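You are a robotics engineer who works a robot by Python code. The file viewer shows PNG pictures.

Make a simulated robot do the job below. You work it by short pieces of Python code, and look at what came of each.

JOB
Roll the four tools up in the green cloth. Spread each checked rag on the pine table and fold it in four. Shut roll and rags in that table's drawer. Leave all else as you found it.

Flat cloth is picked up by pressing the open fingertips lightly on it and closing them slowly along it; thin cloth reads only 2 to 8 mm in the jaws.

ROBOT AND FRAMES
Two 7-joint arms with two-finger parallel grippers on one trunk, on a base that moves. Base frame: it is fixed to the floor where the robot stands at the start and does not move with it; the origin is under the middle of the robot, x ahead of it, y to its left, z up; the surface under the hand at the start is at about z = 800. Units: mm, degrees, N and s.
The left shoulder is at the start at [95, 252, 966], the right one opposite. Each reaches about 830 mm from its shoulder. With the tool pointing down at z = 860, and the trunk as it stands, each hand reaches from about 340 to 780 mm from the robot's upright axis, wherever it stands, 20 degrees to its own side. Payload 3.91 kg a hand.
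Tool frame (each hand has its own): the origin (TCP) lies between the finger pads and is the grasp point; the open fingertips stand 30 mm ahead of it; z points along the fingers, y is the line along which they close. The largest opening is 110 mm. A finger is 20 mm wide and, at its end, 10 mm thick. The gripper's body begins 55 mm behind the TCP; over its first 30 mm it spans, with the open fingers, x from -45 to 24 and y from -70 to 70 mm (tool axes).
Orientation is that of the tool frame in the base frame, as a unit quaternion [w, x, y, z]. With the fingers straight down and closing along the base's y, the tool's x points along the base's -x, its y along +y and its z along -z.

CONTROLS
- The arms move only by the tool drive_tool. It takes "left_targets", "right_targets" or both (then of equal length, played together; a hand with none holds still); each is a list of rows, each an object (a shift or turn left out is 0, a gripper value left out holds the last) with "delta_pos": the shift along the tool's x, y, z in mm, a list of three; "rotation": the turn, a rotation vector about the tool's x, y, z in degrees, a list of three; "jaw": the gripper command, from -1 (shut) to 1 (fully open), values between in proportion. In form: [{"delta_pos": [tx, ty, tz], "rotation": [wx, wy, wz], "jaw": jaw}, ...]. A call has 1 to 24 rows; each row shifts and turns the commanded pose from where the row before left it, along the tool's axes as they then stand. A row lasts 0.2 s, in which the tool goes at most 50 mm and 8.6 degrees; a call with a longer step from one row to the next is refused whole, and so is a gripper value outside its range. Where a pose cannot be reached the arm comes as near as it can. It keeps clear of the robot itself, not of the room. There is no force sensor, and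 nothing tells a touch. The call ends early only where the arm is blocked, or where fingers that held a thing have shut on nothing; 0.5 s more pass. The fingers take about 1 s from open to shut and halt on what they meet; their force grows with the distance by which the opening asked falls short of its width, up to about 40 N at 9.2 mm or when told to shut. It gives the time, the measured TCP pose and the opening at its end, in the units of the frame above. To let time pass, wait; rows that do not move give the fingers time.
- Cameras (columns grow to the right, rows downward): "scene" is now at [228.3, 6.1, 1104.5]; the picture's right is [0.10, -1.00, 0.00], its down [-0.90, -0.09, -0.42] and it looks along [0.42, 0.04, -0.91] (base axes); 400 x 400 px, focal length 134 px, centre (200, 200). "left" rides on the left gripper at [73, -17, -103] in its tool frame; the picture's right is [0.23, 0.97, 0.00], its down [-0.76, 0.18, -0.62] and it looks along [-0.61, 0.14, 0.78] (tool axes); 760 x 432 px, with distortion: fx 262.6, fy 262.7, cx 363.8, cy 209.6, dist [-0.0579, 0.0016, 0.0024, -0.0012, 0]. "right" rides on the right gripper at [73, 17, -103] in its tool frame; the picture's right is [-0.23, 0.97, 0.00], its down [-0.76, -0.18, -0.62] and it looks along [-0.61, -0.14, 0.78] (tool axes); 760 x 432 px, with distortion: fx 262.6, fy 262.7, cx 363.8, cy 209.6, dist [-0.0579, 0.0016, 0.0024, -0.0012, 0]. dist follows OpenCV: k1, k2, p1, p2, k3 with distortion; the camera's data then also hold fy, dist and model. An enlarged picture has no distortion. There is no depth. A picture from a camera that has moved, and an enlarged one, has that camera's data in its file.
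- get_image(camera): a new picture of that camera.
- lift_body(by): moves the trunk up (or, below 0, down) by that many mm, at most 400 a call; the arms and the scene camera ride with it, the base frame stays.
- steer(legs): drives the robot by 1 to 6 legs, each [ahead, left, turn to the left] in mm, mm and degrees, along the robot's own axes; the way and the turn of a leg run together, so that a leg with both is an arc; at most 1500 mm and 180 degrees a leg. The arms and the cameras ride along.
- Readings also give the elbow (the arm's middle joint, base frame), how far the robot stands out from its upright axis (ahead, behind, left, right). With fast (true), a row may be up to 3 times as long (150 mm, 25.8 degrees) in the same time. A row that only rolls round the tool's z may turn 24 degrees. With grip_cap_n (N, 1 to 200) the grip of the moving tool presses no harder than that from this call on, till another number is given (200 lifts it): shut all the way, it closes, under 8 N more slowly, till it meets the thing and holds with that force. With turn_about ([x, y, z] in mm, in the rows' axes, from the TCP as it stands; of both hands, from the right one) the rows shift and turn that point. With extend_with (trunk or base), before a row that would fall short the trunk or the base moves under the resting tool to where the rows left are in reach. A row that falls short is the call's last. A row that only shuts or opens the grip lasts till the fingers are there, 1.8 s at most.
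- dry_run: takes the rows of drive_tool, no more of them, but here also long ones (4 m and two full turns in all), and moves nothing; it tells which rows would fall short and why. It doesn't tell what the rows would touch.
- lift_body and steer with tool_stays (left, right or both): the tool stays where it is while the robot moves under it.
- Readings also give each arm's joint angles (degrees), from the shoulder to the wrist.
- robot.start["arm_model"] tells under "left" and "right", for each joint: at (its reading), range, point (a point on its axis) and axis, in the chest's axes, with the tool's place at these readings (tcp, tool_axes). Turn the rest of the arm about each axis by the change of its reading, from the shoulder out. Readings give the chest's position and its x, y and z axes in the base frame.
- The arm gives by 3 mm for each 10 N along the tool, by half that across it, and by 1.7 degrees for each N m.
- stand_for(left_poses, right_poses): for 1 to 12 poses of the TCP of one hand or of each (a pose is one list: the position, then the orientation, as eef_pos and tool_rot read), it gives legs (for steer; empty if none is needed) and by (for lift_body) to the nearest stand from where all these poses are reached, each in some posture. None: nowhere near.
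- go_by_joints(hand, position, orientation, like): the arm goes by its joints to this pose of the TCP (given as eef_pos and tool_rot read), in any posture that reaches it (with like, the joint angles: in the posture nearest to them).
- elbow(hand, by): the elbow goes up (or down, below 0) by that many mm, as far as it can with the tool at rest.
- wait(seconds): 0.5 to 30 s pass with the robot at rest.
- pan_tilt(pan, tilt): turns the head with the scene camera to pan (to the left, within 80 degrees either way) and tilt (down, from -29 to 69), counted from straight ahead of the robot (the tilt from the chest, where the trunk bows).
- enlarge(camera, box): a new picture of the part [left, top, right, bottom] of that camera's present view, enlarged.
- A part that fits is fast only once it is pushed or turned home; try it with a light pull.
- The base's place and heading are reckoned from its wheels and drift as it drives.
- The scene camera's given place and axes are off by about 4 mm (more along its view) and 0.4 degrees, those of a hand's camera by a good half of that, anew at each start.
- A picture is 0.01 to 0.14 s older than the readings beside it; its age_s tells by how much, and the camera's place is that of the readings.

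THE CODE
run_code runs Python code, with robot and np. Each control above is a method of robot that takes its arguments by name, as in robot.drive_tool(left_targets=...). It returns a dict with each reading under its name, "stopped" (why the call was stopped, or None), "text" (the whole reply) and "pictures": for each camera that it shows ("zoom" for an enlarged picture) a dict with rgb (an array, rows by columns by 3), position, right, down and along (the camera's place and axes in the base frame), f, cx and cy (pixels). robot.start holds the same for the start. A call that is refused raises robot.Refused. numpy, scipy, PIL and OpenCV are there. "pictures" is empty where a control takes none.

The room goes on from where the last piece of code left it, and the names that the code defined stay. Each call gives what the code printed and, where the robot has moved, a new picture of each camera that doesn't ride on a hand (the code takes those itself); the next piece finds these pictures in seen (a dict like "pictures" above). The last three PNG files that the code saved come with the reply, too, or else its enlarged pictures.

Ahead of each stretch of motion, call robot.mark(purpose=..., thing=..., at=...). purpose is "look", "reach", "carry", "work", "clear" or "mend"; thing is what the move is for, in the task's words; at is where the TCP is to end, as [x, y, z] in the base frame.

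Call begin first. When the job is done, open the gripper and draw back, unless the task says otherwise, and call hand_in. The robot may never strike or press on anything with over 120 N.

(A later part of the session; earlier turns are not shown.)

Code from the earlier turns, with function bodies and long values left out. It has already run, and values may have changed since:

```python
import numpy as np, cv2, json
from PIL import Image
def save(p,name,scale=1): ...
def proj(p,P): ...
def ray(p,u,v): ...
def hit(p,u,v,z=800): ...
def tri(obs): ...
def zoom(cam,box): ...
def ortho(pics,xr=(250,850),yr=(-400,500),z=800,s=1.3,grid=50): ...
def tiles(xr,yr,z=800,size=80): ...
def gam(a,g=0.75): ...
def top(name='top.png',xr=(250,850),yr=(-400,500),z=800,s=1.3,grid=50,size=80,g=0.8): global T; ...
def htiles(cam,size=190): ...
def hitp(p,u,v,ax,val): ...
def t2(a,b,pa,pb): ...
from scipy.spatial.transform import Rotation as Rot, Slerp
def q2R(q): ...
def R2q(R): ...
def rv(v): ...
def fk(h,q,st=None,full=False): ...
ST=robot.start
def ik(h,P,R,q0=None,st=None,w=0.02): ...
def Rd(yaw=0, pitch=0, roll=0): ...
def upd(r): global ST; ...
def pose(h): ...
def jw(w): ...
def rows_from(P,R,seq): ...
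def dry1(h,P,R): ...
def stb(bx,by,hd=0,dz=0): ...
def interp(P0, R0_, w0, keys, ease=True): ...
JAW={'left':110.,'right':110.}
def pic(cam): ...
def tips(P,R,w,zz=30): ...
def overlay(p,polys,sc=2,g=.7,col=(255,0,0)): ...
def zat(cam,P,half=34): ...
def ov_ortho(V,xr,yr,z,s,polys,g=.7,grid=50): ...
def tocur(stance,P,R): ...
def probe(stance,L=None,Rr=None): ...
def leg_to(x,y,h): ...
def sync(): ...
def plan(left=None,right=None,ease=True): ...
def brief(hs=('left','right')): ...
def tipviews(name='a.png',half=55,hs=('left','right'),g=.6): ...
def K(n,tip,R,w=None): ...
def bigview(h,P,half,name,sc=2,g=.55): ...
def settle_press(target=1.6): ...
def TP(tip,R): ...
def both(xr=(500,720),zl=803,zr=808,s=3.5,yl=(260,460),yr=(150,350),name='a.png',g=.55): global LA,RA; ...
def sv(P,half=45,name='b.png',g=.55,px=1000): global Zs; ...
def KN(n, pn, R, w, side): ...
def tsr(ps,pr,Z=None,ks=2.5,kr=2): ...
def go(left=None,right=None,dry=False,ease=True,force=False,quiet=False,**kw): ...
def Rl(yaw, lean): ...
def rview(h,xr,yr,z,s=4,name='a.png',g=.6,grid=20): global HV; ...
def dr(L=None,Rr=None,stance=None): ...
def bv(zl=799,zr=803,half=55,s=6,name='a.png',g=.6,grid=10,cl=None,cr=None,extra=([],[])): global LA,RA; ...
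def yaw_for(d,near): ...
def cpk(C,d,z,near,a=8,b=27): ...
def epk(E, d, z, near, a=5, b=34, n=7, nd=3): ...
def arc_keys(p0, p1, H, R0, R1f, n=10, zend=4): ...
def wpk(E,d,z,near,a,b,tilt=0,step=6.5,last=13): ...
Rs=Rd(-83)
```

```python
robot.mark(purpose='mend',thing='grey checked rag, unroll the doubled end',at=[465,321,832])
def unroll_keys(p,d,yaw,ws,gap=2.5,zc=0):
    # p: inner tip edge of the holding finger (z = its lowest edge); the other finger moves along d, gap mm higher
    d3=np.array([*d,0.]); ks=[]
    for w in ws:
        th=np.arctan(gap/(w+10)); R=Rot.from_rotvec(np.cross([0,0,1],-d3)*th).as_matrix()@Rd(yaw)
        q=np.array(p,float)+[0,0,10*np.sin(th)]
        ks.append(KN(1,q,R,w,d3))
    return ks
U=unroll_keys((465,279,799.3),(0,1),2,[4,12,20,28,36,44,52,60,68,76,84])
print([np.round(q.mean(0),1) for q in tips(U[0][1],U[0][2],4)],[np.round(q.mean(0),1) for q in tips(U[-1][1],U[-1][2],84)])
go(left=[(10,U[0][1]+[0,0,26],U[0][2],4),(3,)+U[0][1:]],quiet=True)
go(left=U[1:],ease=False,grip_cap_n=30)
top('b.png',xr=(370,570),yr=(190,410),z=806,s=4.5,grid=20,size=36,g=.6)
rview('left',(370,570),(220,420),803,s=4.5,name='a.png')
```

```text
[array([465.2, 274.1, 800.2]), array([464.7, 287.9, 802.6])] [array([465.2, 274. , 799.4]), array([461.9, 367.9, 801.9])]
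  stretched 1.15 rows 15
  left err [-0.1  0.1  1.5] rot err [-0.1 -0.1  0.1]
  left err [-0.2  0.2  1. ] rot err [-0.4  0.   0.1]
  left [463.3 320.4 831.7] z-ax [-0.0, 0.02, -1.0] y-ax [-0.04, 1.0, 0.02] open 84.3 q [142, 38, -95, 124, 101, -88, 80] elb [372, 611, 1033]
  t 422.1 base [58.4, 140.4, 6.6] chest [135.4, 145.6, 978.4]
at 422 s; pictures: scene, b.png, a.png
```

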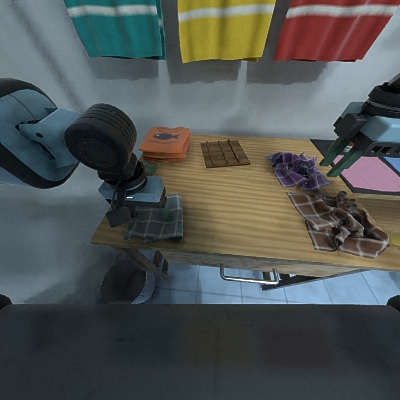

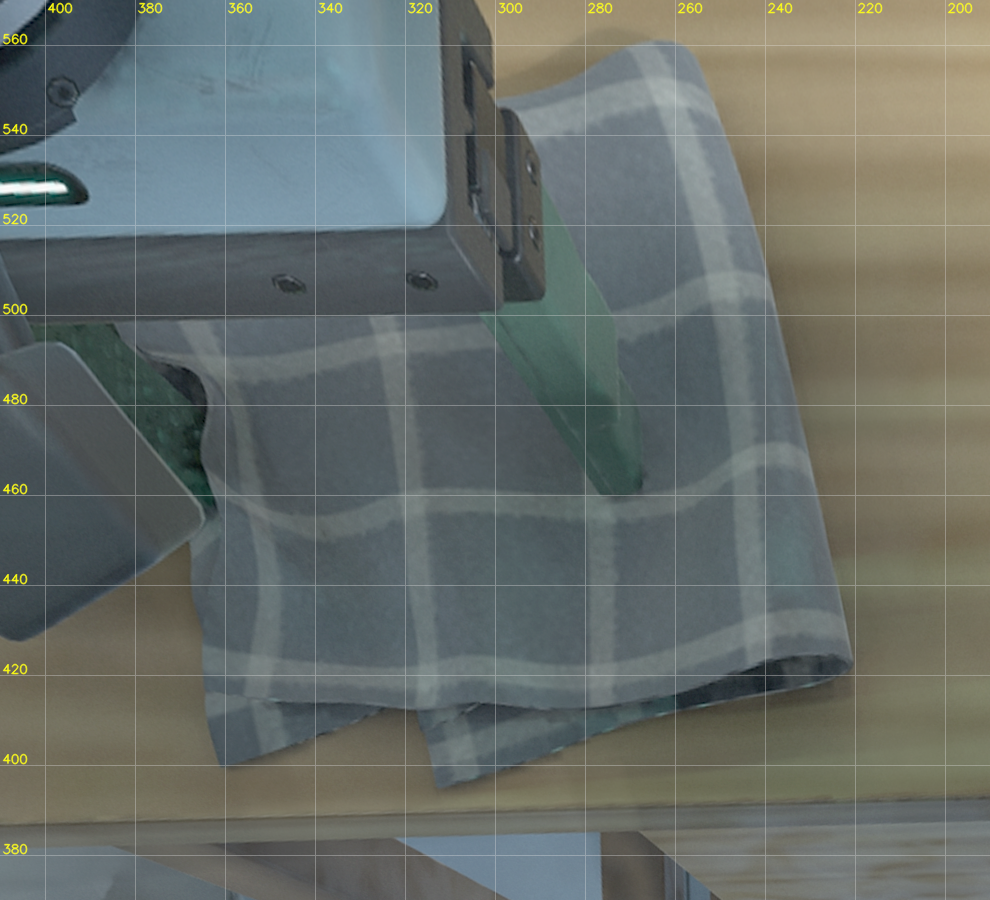

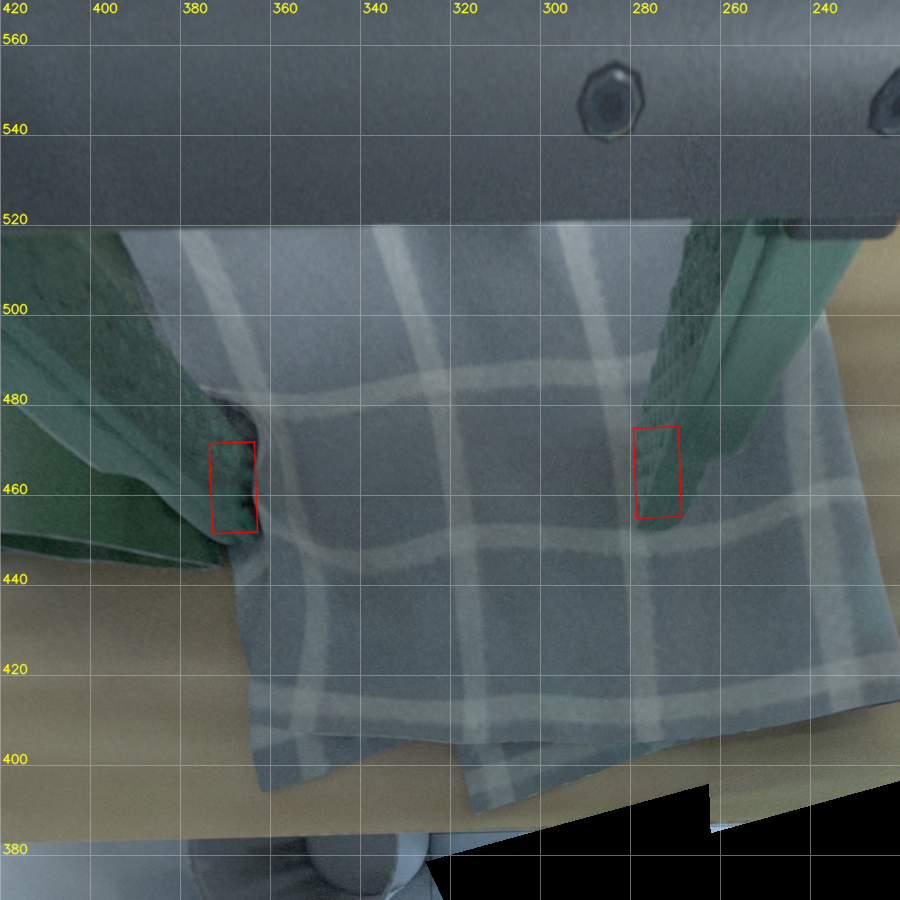

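```python
robot.mark(purpose='mend',thing='grey checked rag, even out the second fold',at=[463,232,833])
d3=np.array([-np.sin(np.radians(11)),np.cos(np.radians(11)),0])
Rt=Rot.from_rotvec(np.cross([0,0,1],-d3)*np.radians(6.5)).as_matrix()@Rd(11)
p0=np.array([464,229,800.3])
print([np.round(q.mean(0),1) for q in tips(*KN(1,p0,Rt,48,d3)[1:3],48)])
go(left=[KN(2,(465,279,832),U[-1][2],84,(0,1,0)),KN(3,p0+[0,-2,30],Rt,50,d3),KN(3,p0,Rt,48,d3)],quiet=True)
go(left=[KN(1,p0+[0,0,dz],Rt,w,d3) for w,dz in [(41,.5),(34,1),(27,1.5),(20,2),(13,2.5),(0,3),(0,3.5),(0,4)]],ease=False,grip_cap_n=20)
top('b.png',xr=(370,570),yr=(170,390),z=806,s=4.5,grid=20,size=36,g=.6)
tipviews('a.png',120,hs=('left',))
```

```text
[array([464.9, 224.1, 799.7]), array([454. , 280.7, 806.3])]
  left err [-0.4  0.7 -0.1] rot err [-0.2 -0.1  0.1]
  left err [-0.3  0.8  0.6] rot err [-0.  -0.2 -0.2]
  left [464.1 227.9 834.9] z-ax [-0.02, 0.11, -0.99] y-ax [-0.19, 0.98, 0.11] open 4.1 q [144, 19, -97, 114, 105, -89, 98] elb [425, 511, 1056]
  t 426.0 base [58.4, 140.5, 6.6] chest [135.4, 145.8, 978.5]
at 426 s; pictures: scene, b.png, a.png
```

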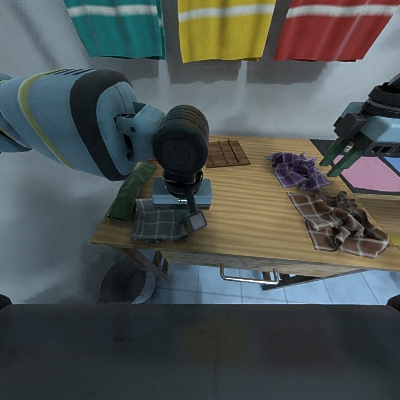

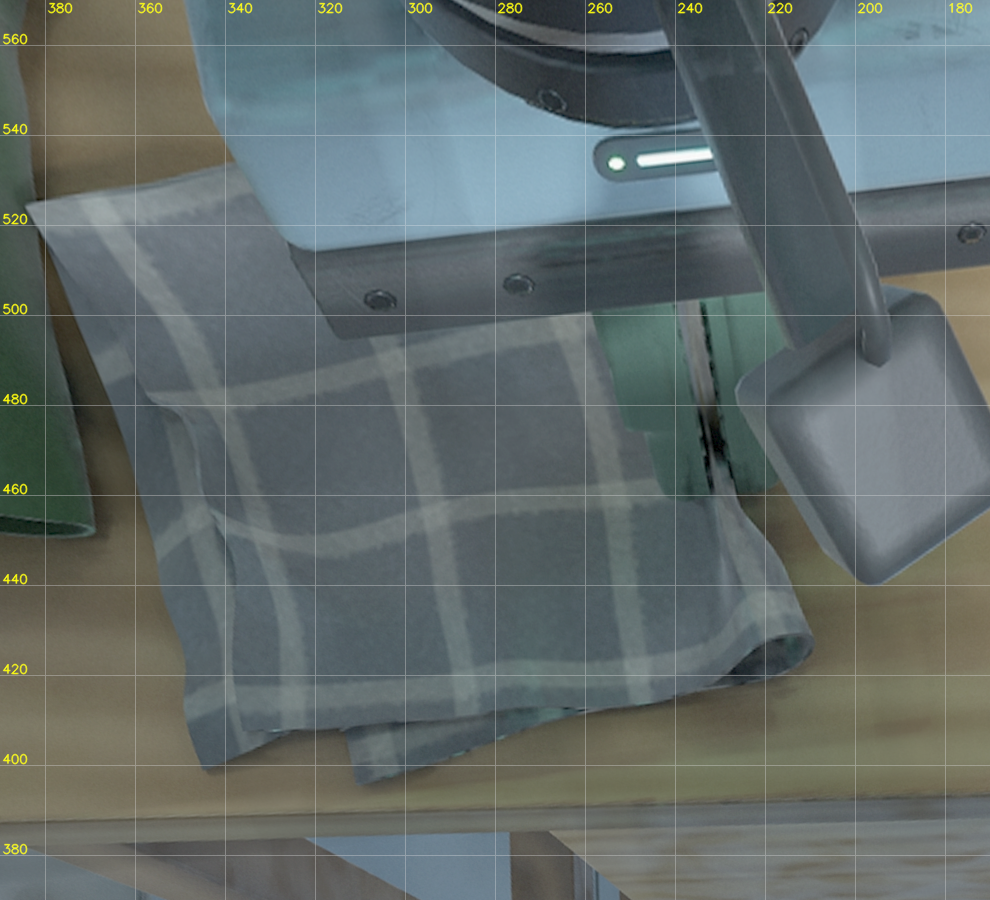

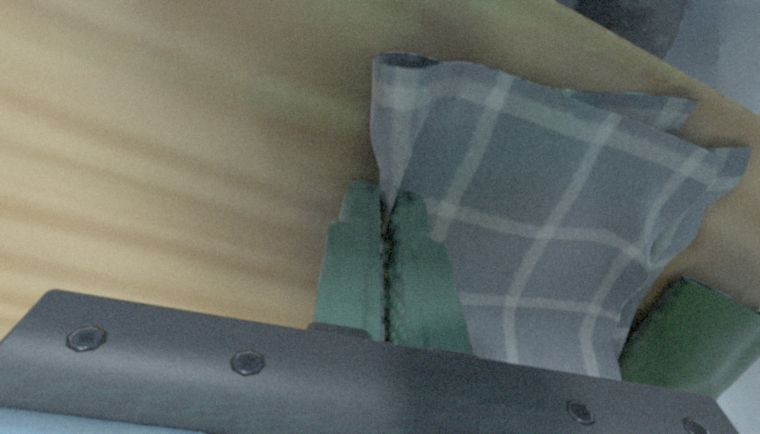

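```python
go(left=[K(3,(468,255,860),Rd(8,0,3)),K(4,(482,345,940),Rd(3,0,0))],quiet=True)
print(ST['left_opening'])
sv((482,345,880),52,'b.png',g=.7,px=900)
tipviews('a.png',140,hs=('left',))
```

```text
left err [-0.2  1.   0.5] rot err [0.1 0.  0.1]
3.7
at 429 s; pictures: scene, b.png, a.png
```

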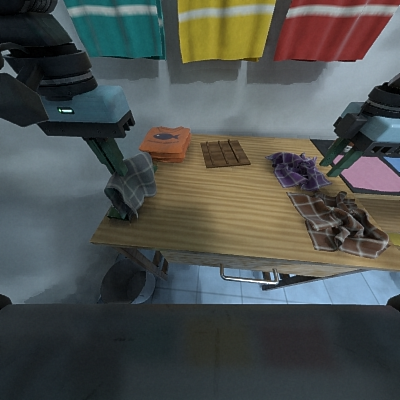

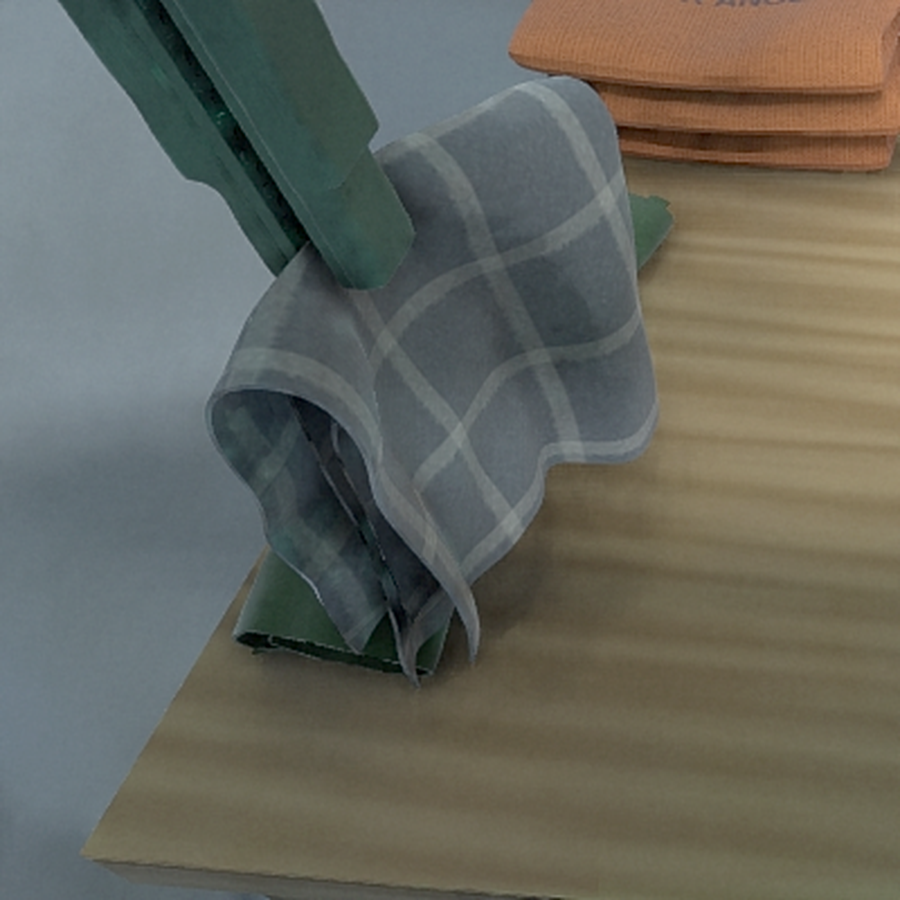

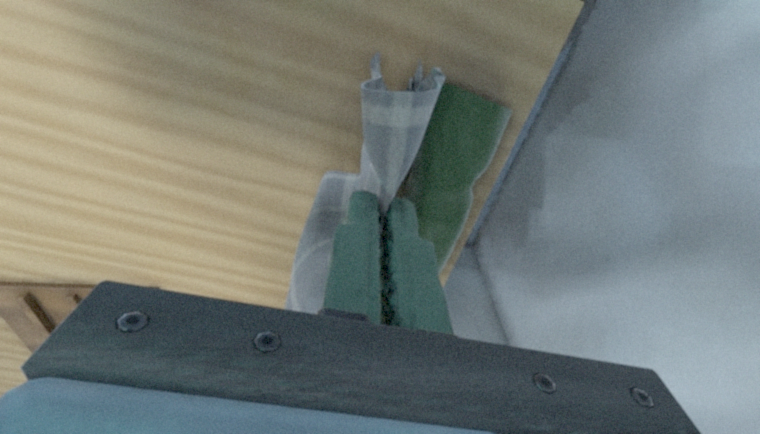

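```python
robot.mark(purpose='carry',thing='grey checked rag, lay it down folded',at=[448,290,836])
go(left=[K(11,(632,292,938),Rd(-88))],quiet=True)
go(left=[K(1,(615,291,925),Rd(-89)),K(2,(575,290,900),Rd(-90,3)),K(3,(505,290,850),Rd(-90,8)),K(2,(468,290,820),Rd(-90,12)),K(2,(455,290,806),Rd(-90,14))],ease=False,quiet=True)
tipviews('a.png',140,hs=('left',))
JAW['left']=3.7
robot.mark(purpose='clear',thing='grey checked rag',at=[500,250,900])
go(left=[KN(2,(456,290,807),Rd(-90,12),28,(-1,0,0)),K(2,(432,290,828),Rd(-90,4),32),K(3,(470,285,870),Rd(-90),32)],quiet=True)
top('b.png',xr=(380,600),yr=(180,400),z=806,s=4.5,grid=20,size=36,g=.6)
rview('left',(380,600),(200,420),803,s=4,name='c.png')
```

```text
left err [0.1 0.8 0.1] rot err [-0.   0.2 -0.2]
  left err [-0.4  0.8  0.5] rot err [-0.1  0.3 -0.1]
  left err [-0.5  0.6  0.6] rot err [-0.2  0.1  0. ]
at 437 s; pictures: scene, a.png, b.png, c.png
```

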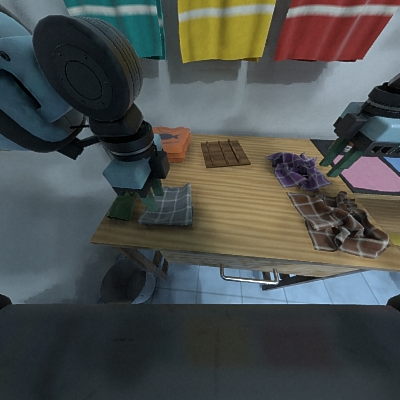

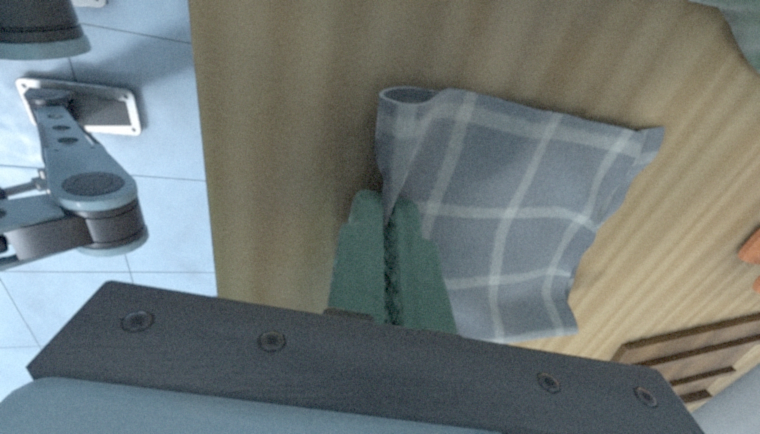

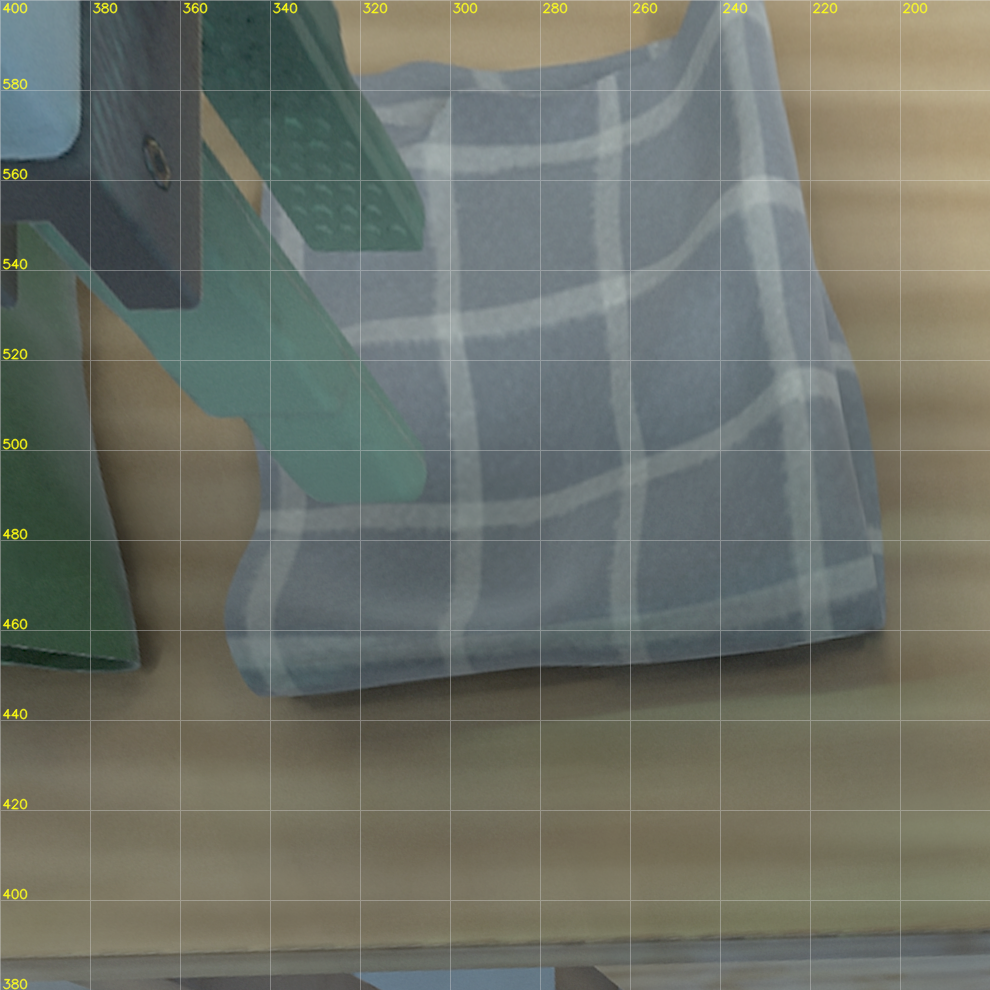

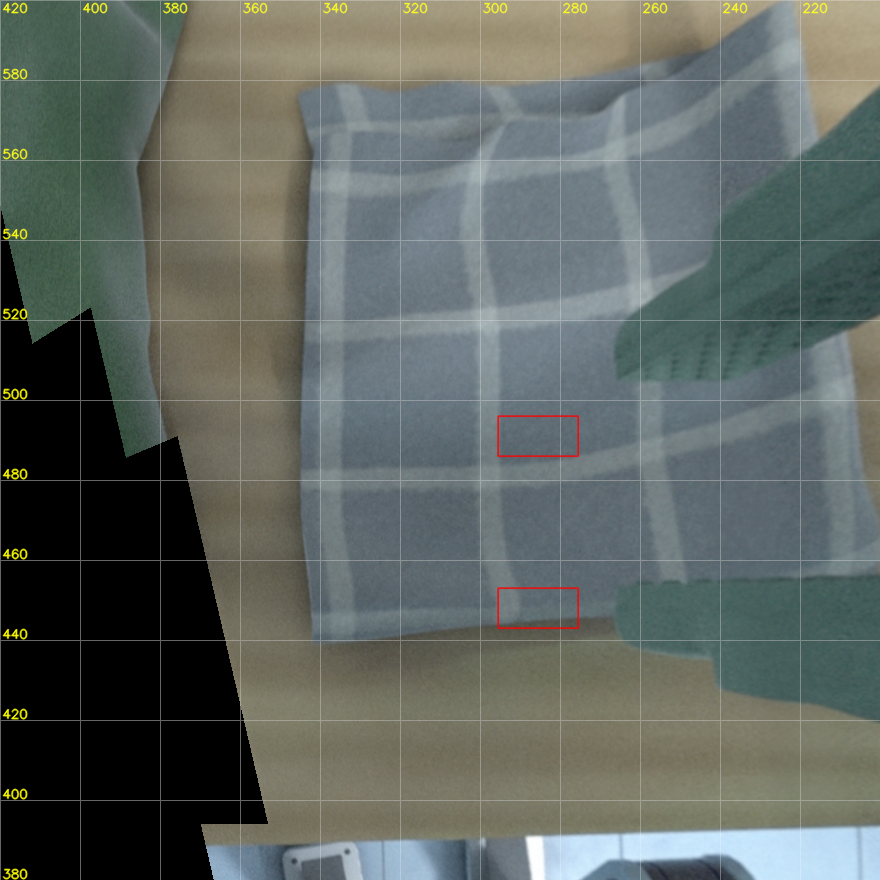

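```python
L=[((650,-75,840),Rd(-70)),((650,-75,800),Rd(-70)),((670,175,1085),Rd(-90,20)),((440,175,800),Rd(-90)),((550,185,800),Rd(-90)),((600,185,930),Rd(-90)),((440,185,805),Rd(-90,10))]
Rr=[((680,-215,840),Rd(110)),((680,-215,804),Rd(110)),((670,-50,1085),Rd(90,20)),((440,-50,804),Rd(90)),((550,-60,804),Rd(90)),((600,-60,930),Rd(90)),((440,-60,808),Rd(90,10))]
L2=[((455,-100,840),Rd(-90)),((455,-100,800),Rd(-90)),((670,25,1085),Rd(-90,20)),((440,25,800),Rd(-90))]
R2_=[((470,-255,840),Rd(90)),((470,-255,804),Rd(90)),((670,-200,1085),Rd(90,20)),((440,-200,804),Rd(90))]
for st in [(60,-20,0),(60,-40,0),(70,-30,0),(60,-60,0),(60,-40,-3)]:
    print(st,dr(L,Rr,st),'||',dr(L2,R2_,st))
top('a.png',xr=(590,890),yr=(-300,0),z=803,s=3.6,grid=20,size=30,g=.7)
rview('right',(560,760),(-300,-100),804,s=4.5,name='b.png')
```

```text
(60, -20, 0) every row is in reach || every row is in reach
(60, -40, 0) every row is in reach || every row is in reach
(70, -30, 0) left hand would fall short: row 7 (row 7: joint 4 at its end (1 is at the shoulder); short by 9.0 mm and 0.0 degrees; the last pose is in reach with the trunk moved by -100.0 mm; with extend_with the robot looks for a place from which the rows are in reach) || every row is in reach
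(60, -60, 0) every row is in reach || every row is in reach
(60, -40, -3) left hand would fall short: row 7 (row 7: joint 4 at its end (1 is at the shoulder); short by 12.0 mm and 1.0 degrees; the last pose is in reach with the trunk moved by -100.0 mm; with extend_with the robot looks for a place from which the rows are in reach) || every row is in reach
at 437 s; pictures: scene, a.png, b.png
```

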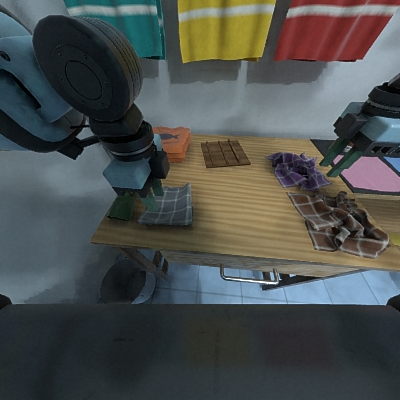

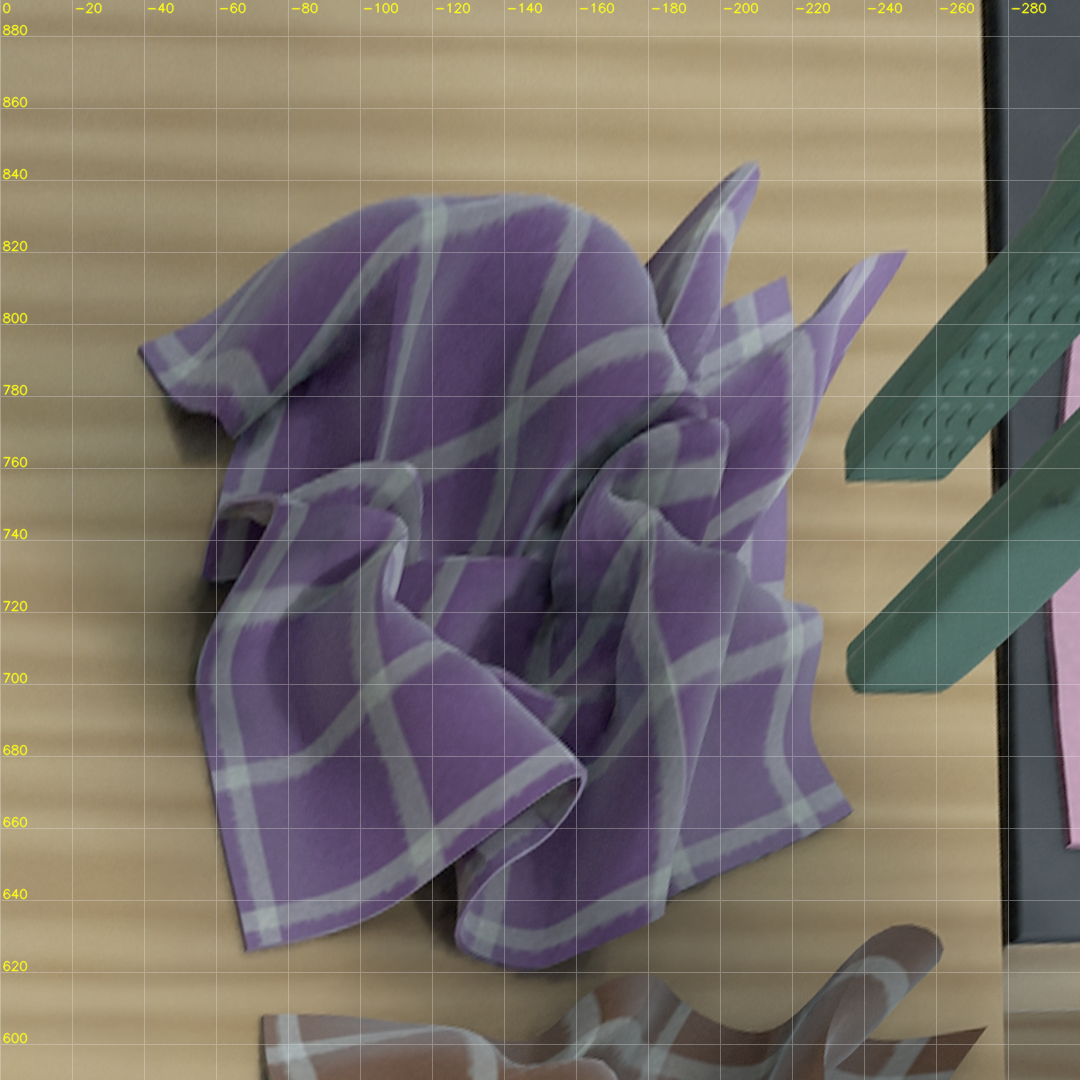

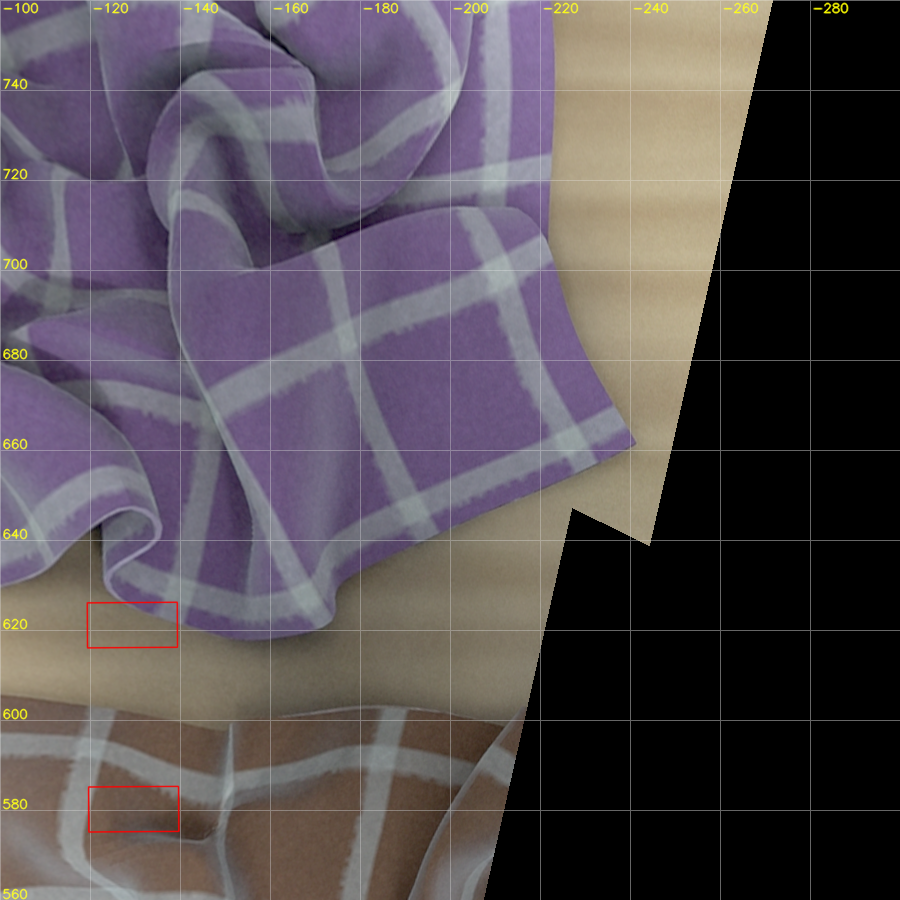

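```python
robot.mark(purpose='reach',thing='purple checked rag',at=[660,-75,828])
r=upd(robot.steer(legs=[leg_to(52,-30,0)],tool_stays='right')); print(r['stopped']); sync(); brief()
top('a.png',xr=(380,860),yr=(-330,450),z=803,s=1.8,grid=50,size=70,g=.7)
```

```text
None
  left [479.  70. 900.] z-ax [-0.0, -0.0, -1.0] y-ax [0.99, -0.11, 0.0] open 33.0 q [143, 32, -84, 117, 108, -96, -10] elb [433, 373, 1047]
  right [ 603.1 -126.   929.7] z-ax [0.0, -0.0, -1.0] y-ax [-1.0, -0.01, 0.0] open 30.9 q [140, 23, -81, 87, 101, -104, -24] elb [457, -385, 1040]
  t 440.7 base [54.1, -27.9, -0.3] chest [131.1, -31.7, 979.1]
at 441 s; pictures: scene, a.png
```

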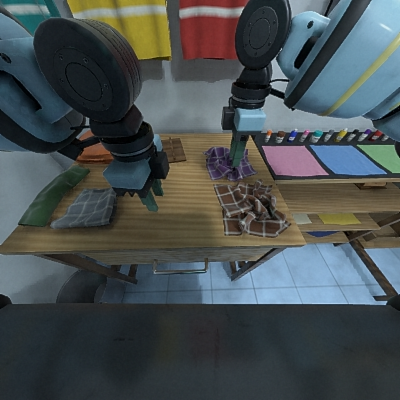

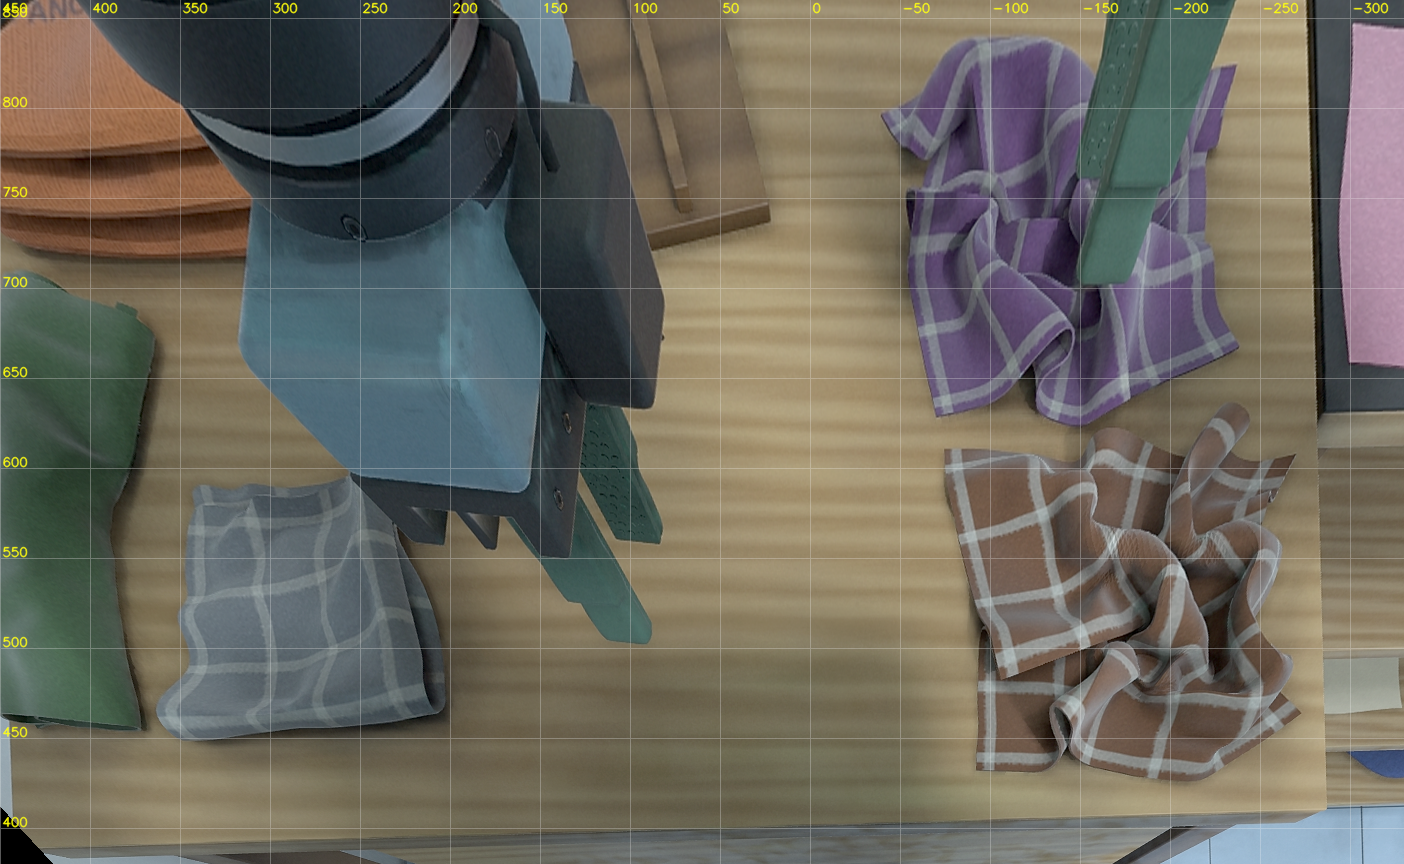

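```python
go(left=[K(5,(600,-40,872),Rd(-84),36),K(3,(647,-77,838),Rd(-78),36)],right=[K(5,(660,-205,880),Rd(107),36),K(3,(677,-221,836),Rd(114),36)],quiet=True)
bv(half=55,s=6,grid=20,name='a.png',g=.7)
```

```text
left err [-0.9 -1.3 -0.9] rot err [ 0.1  0.1 -0.4]
  right err [ 0.1 -0.3 -0.3] rot err [-0.1  0.1 -0.2]
at 443 s; pictures: scene, a.png
```

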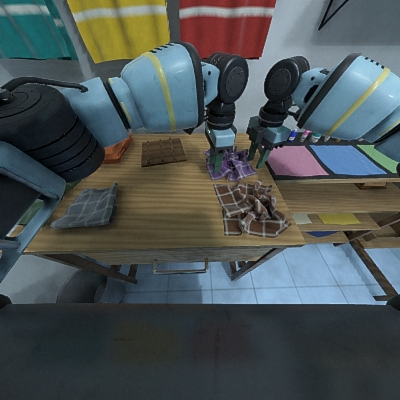

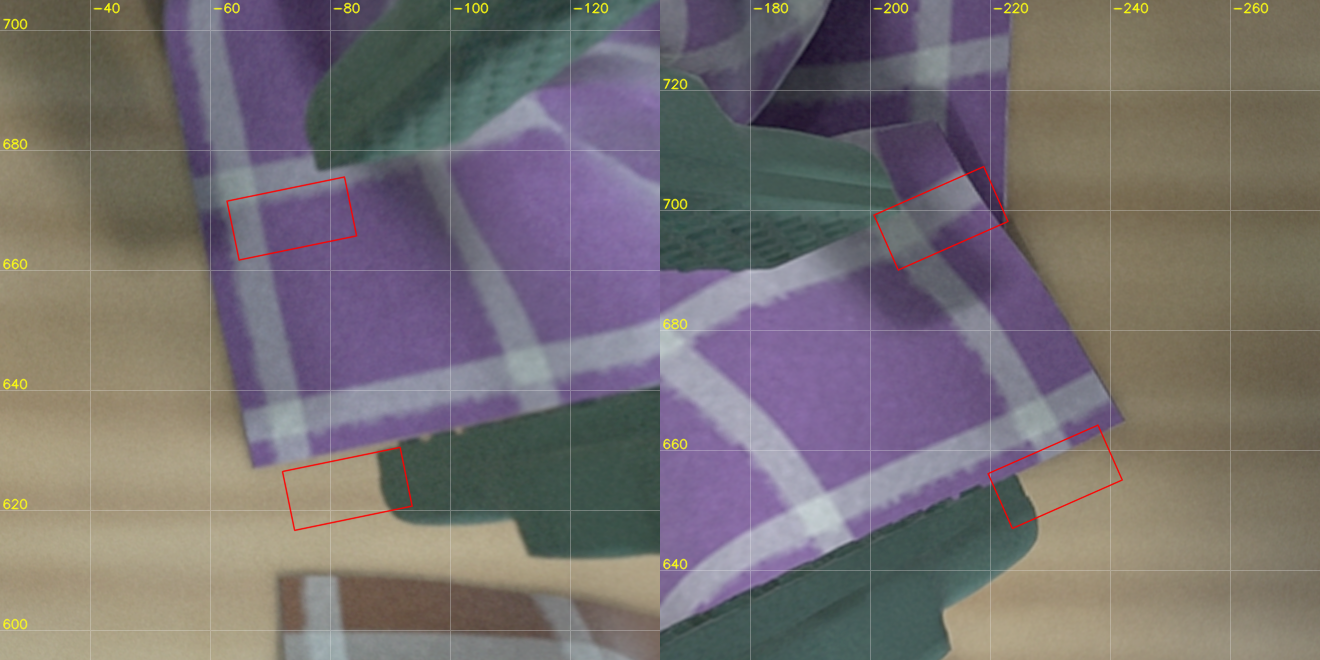

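```python
(pl,Rl_,wl,sl),l2=wpk((630,-79.5),(0.98,0.2),796.3,-78,4,37,tilt=0.7)
(pr,Rr_,wr,sr),r2=wpk((659.5,-230.5),(0.9,0.44),800.8,114,4,37,tilt=0.7)
go(left=[KN(3,pl,Rl_,wl,sl)],right=[KN(3,pr,Rr_,wr,sr)],quiet=True)
go(left=l2,right=r2,ease=False,grip_cap_n=20)
tipviews('a.png',60)
```

```text
left err [-1.1 -1.2  2.4] rot err [ 0.2 -0.3  0.1]
  right err [-0.7 -0.2  5.4] rot err [ 0.  -0.9 -0.2]
  left err [-0.9 -0.4  1.3] rot err [ 0.  -0.1  0.1]
  right err [0.1 0.  4.5] rot err [ 0.  -0.4  0.1]
  left [664.2 -72.7 829.1] z-ax [-0.01, -0.0, -1.0] y-ax [0.98, 0.2, -0.01] open 2.0 q [134, -4, -92, 53, 98, -92, -21] elb [475, 169, 1005]
  right [ 691.8 -214.7  836.8] z-ax [-0.0, -0.01, -1.0] y-ax [-0.9, -0.44, 0.01] open 2.0 q [131, 27, -86, 72, 92, -97, -71] elb [456, -408, 990]
  t 446.1 base [54.1, -27.9, -0.3] chest [130.1, -31.7, 979.5]
at 446 s; pictures: scene, a.png
```

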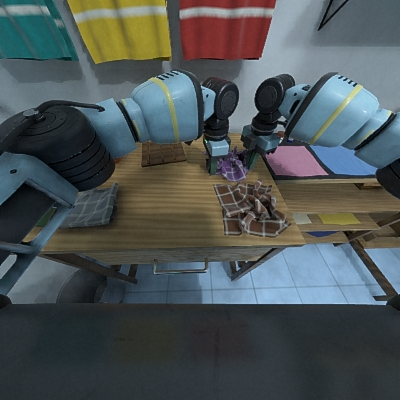

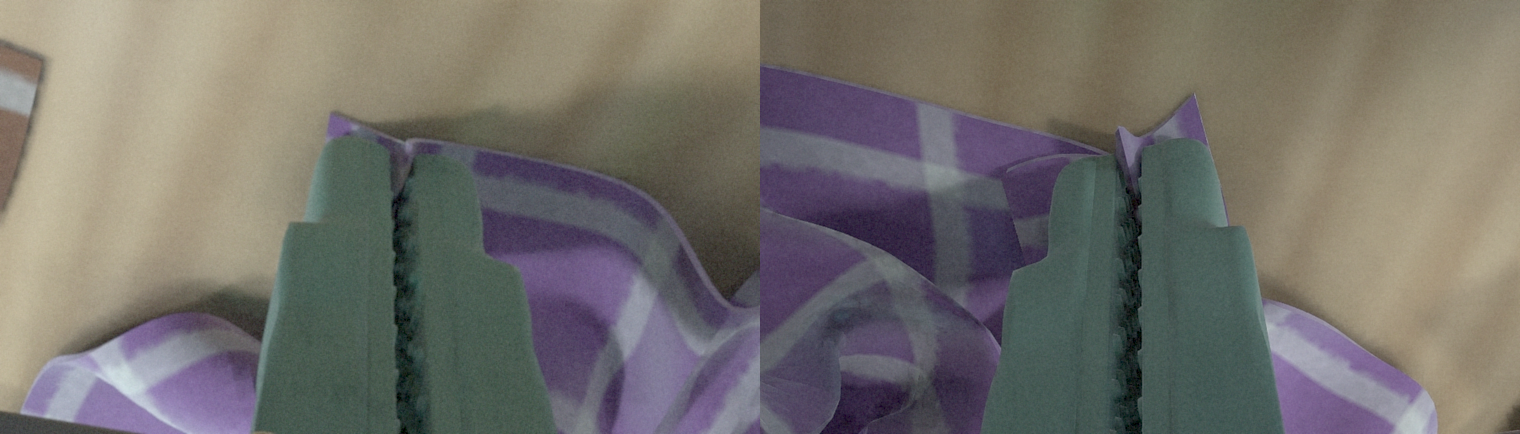

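```python
robot.mark(purpose='carry',thing='purple checked rag, lift to hang it open',at=[675,180,1100])
go(left=[K(3,(668,-62,870),Rd(-80)),K(5,(690,-15,1000),Rd(-85,12)),K(3,(688,45,1070),Rd(-88,20)),K(4,(680,180,1078),Rd(-90,20))],
   right=[K(3,(690,-222,876),Rd(110)),K(5,(693,-228,1004),Rd(98,12)),K(3,(690,-180,1074),Rd(93,20)),K(4,(680,-50,1082),Rd(90,20))])
z=zoom('scene',[70,20,270,220]); Image.fromarray(gam(z['rgb'],.7)).resize((1000,1000),Image.LANCZOS).save('a.png'); Zs=z
tipviews('b.png',130)
```

```text
left err [ 0.7 -0.8 -0.4] rot err [ 0.   0.1 -0.1]
  right err [-0.5  0.2 -0.2] rot err [ 0.1 -0.4  0.3]
  left [ 670.4  179.2 1105.8] z-ax [0.34, -0.0, -0.94] y-ax [0.94, -0.0, 0.34] open 2.4 q [159, 29, -85, 70, 96, -104, -48] elb [405, 356, 1130]
  right [ 669.2  -49.8 1110. ] z-ax [0.35, 0.0, -0.94] y-ax [-0.94, -0.01, -0.35] open 2.4 q [158, 1, -79, 50, 91, -105, -40] elb [431, -260, 1141]
  t 449.6 base [54.1, -28.0, -0.3] chest [130.9, -32.1, 979.1]
at 451 s; pictures: scene, a.png, b.png
```

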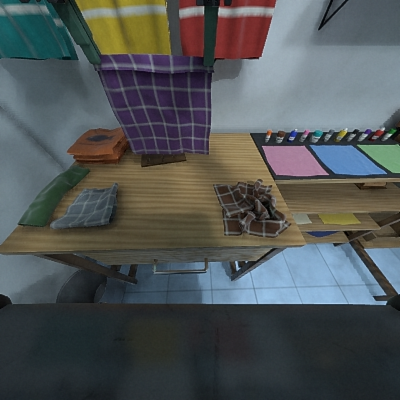

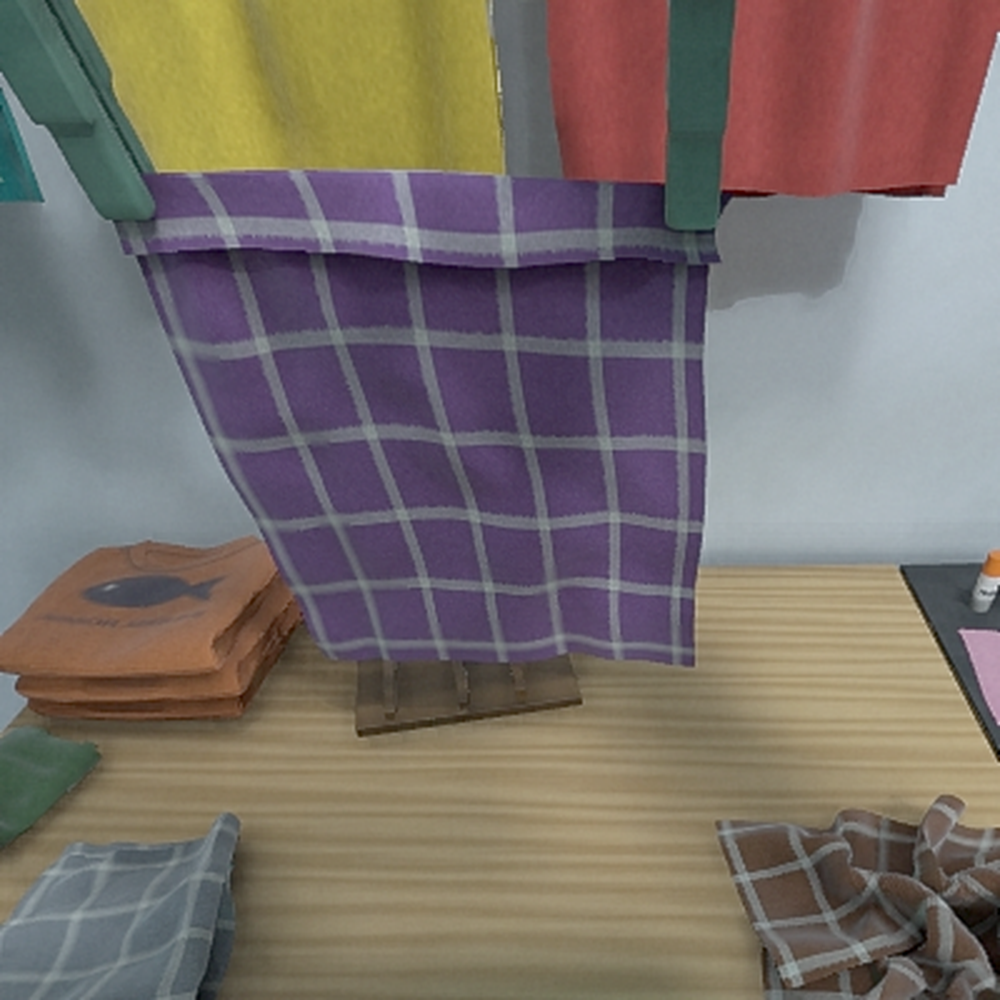

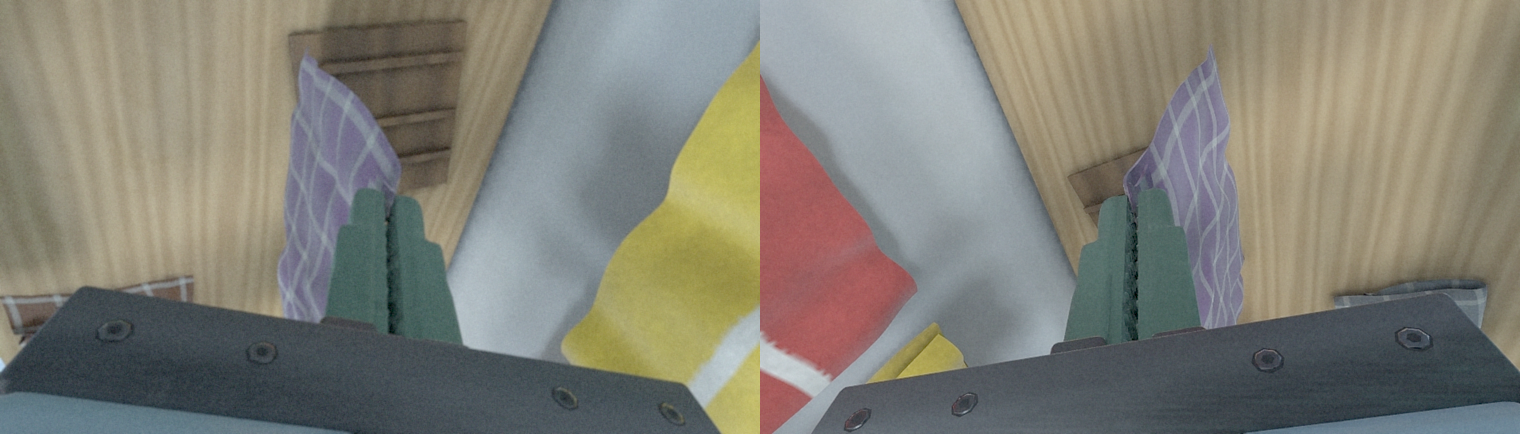

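```python
robot.mark(purpose='work',thing='purple checked rag, spread on the pine table',at=[449,180,829])
pl_=[(2,684,1032,20),(2,657,1003,20),(4,550,903,12),(2,492,850,5),(2,458,820,1),(1,448,808,0),(2,449,798.3,0)]
go(left=[K(n,(x,180,z),Rd(-90,p)) for n,x,z,p in pl_],right=[K(n,(x+3,-50,z+4.3),Rd(90,p)) for n,x,z,p in pl_],ease=False,quiet=True)
JAW['left']=3;JAW['right']=3
robot.mark(purpose='clear',thing='purple checked rag',at=[545,178,880])
go(left=[KN(4,(450.5,180,798.3),Rd(-90),36,(-1,0,0)),K(2,(436,180,835),Rd(-90),38),K(4,(560,180,852),Rd(-90),54)],
   right=[KN(4,(453.5,-50,802.6),Rd(90),36,(-1,0,0)),K(2,(439,-50,839),Rd(90),38),K(4,(563,-50,856),Rd(90),54)],quiet=True)
top('a.png',xr=(380,720),yr=(-120,260),z=802,s=2.8,grid=20,size=60,g=.7)
bv(half=140,s=2.6,grid=20,name='b.png',g=.7,cl=(540,150),cr=(540,-20))
```

```text
left err [-0.1 -0.6  1.4] rot err [-0.2  0.   0.2]
  right err [-0.4  0.3  2.3] rot err [ 0.1 -0.1 -0.2]
  left err [-0.6 -0.3 -0.8] rot err [-0.2  0.  -0.3]
  right err [-0.6 -0.4  0. ] rot err [ 0.2 -0.1  0. ]
at 457 s; pictures: scene, a.png, b.png
```

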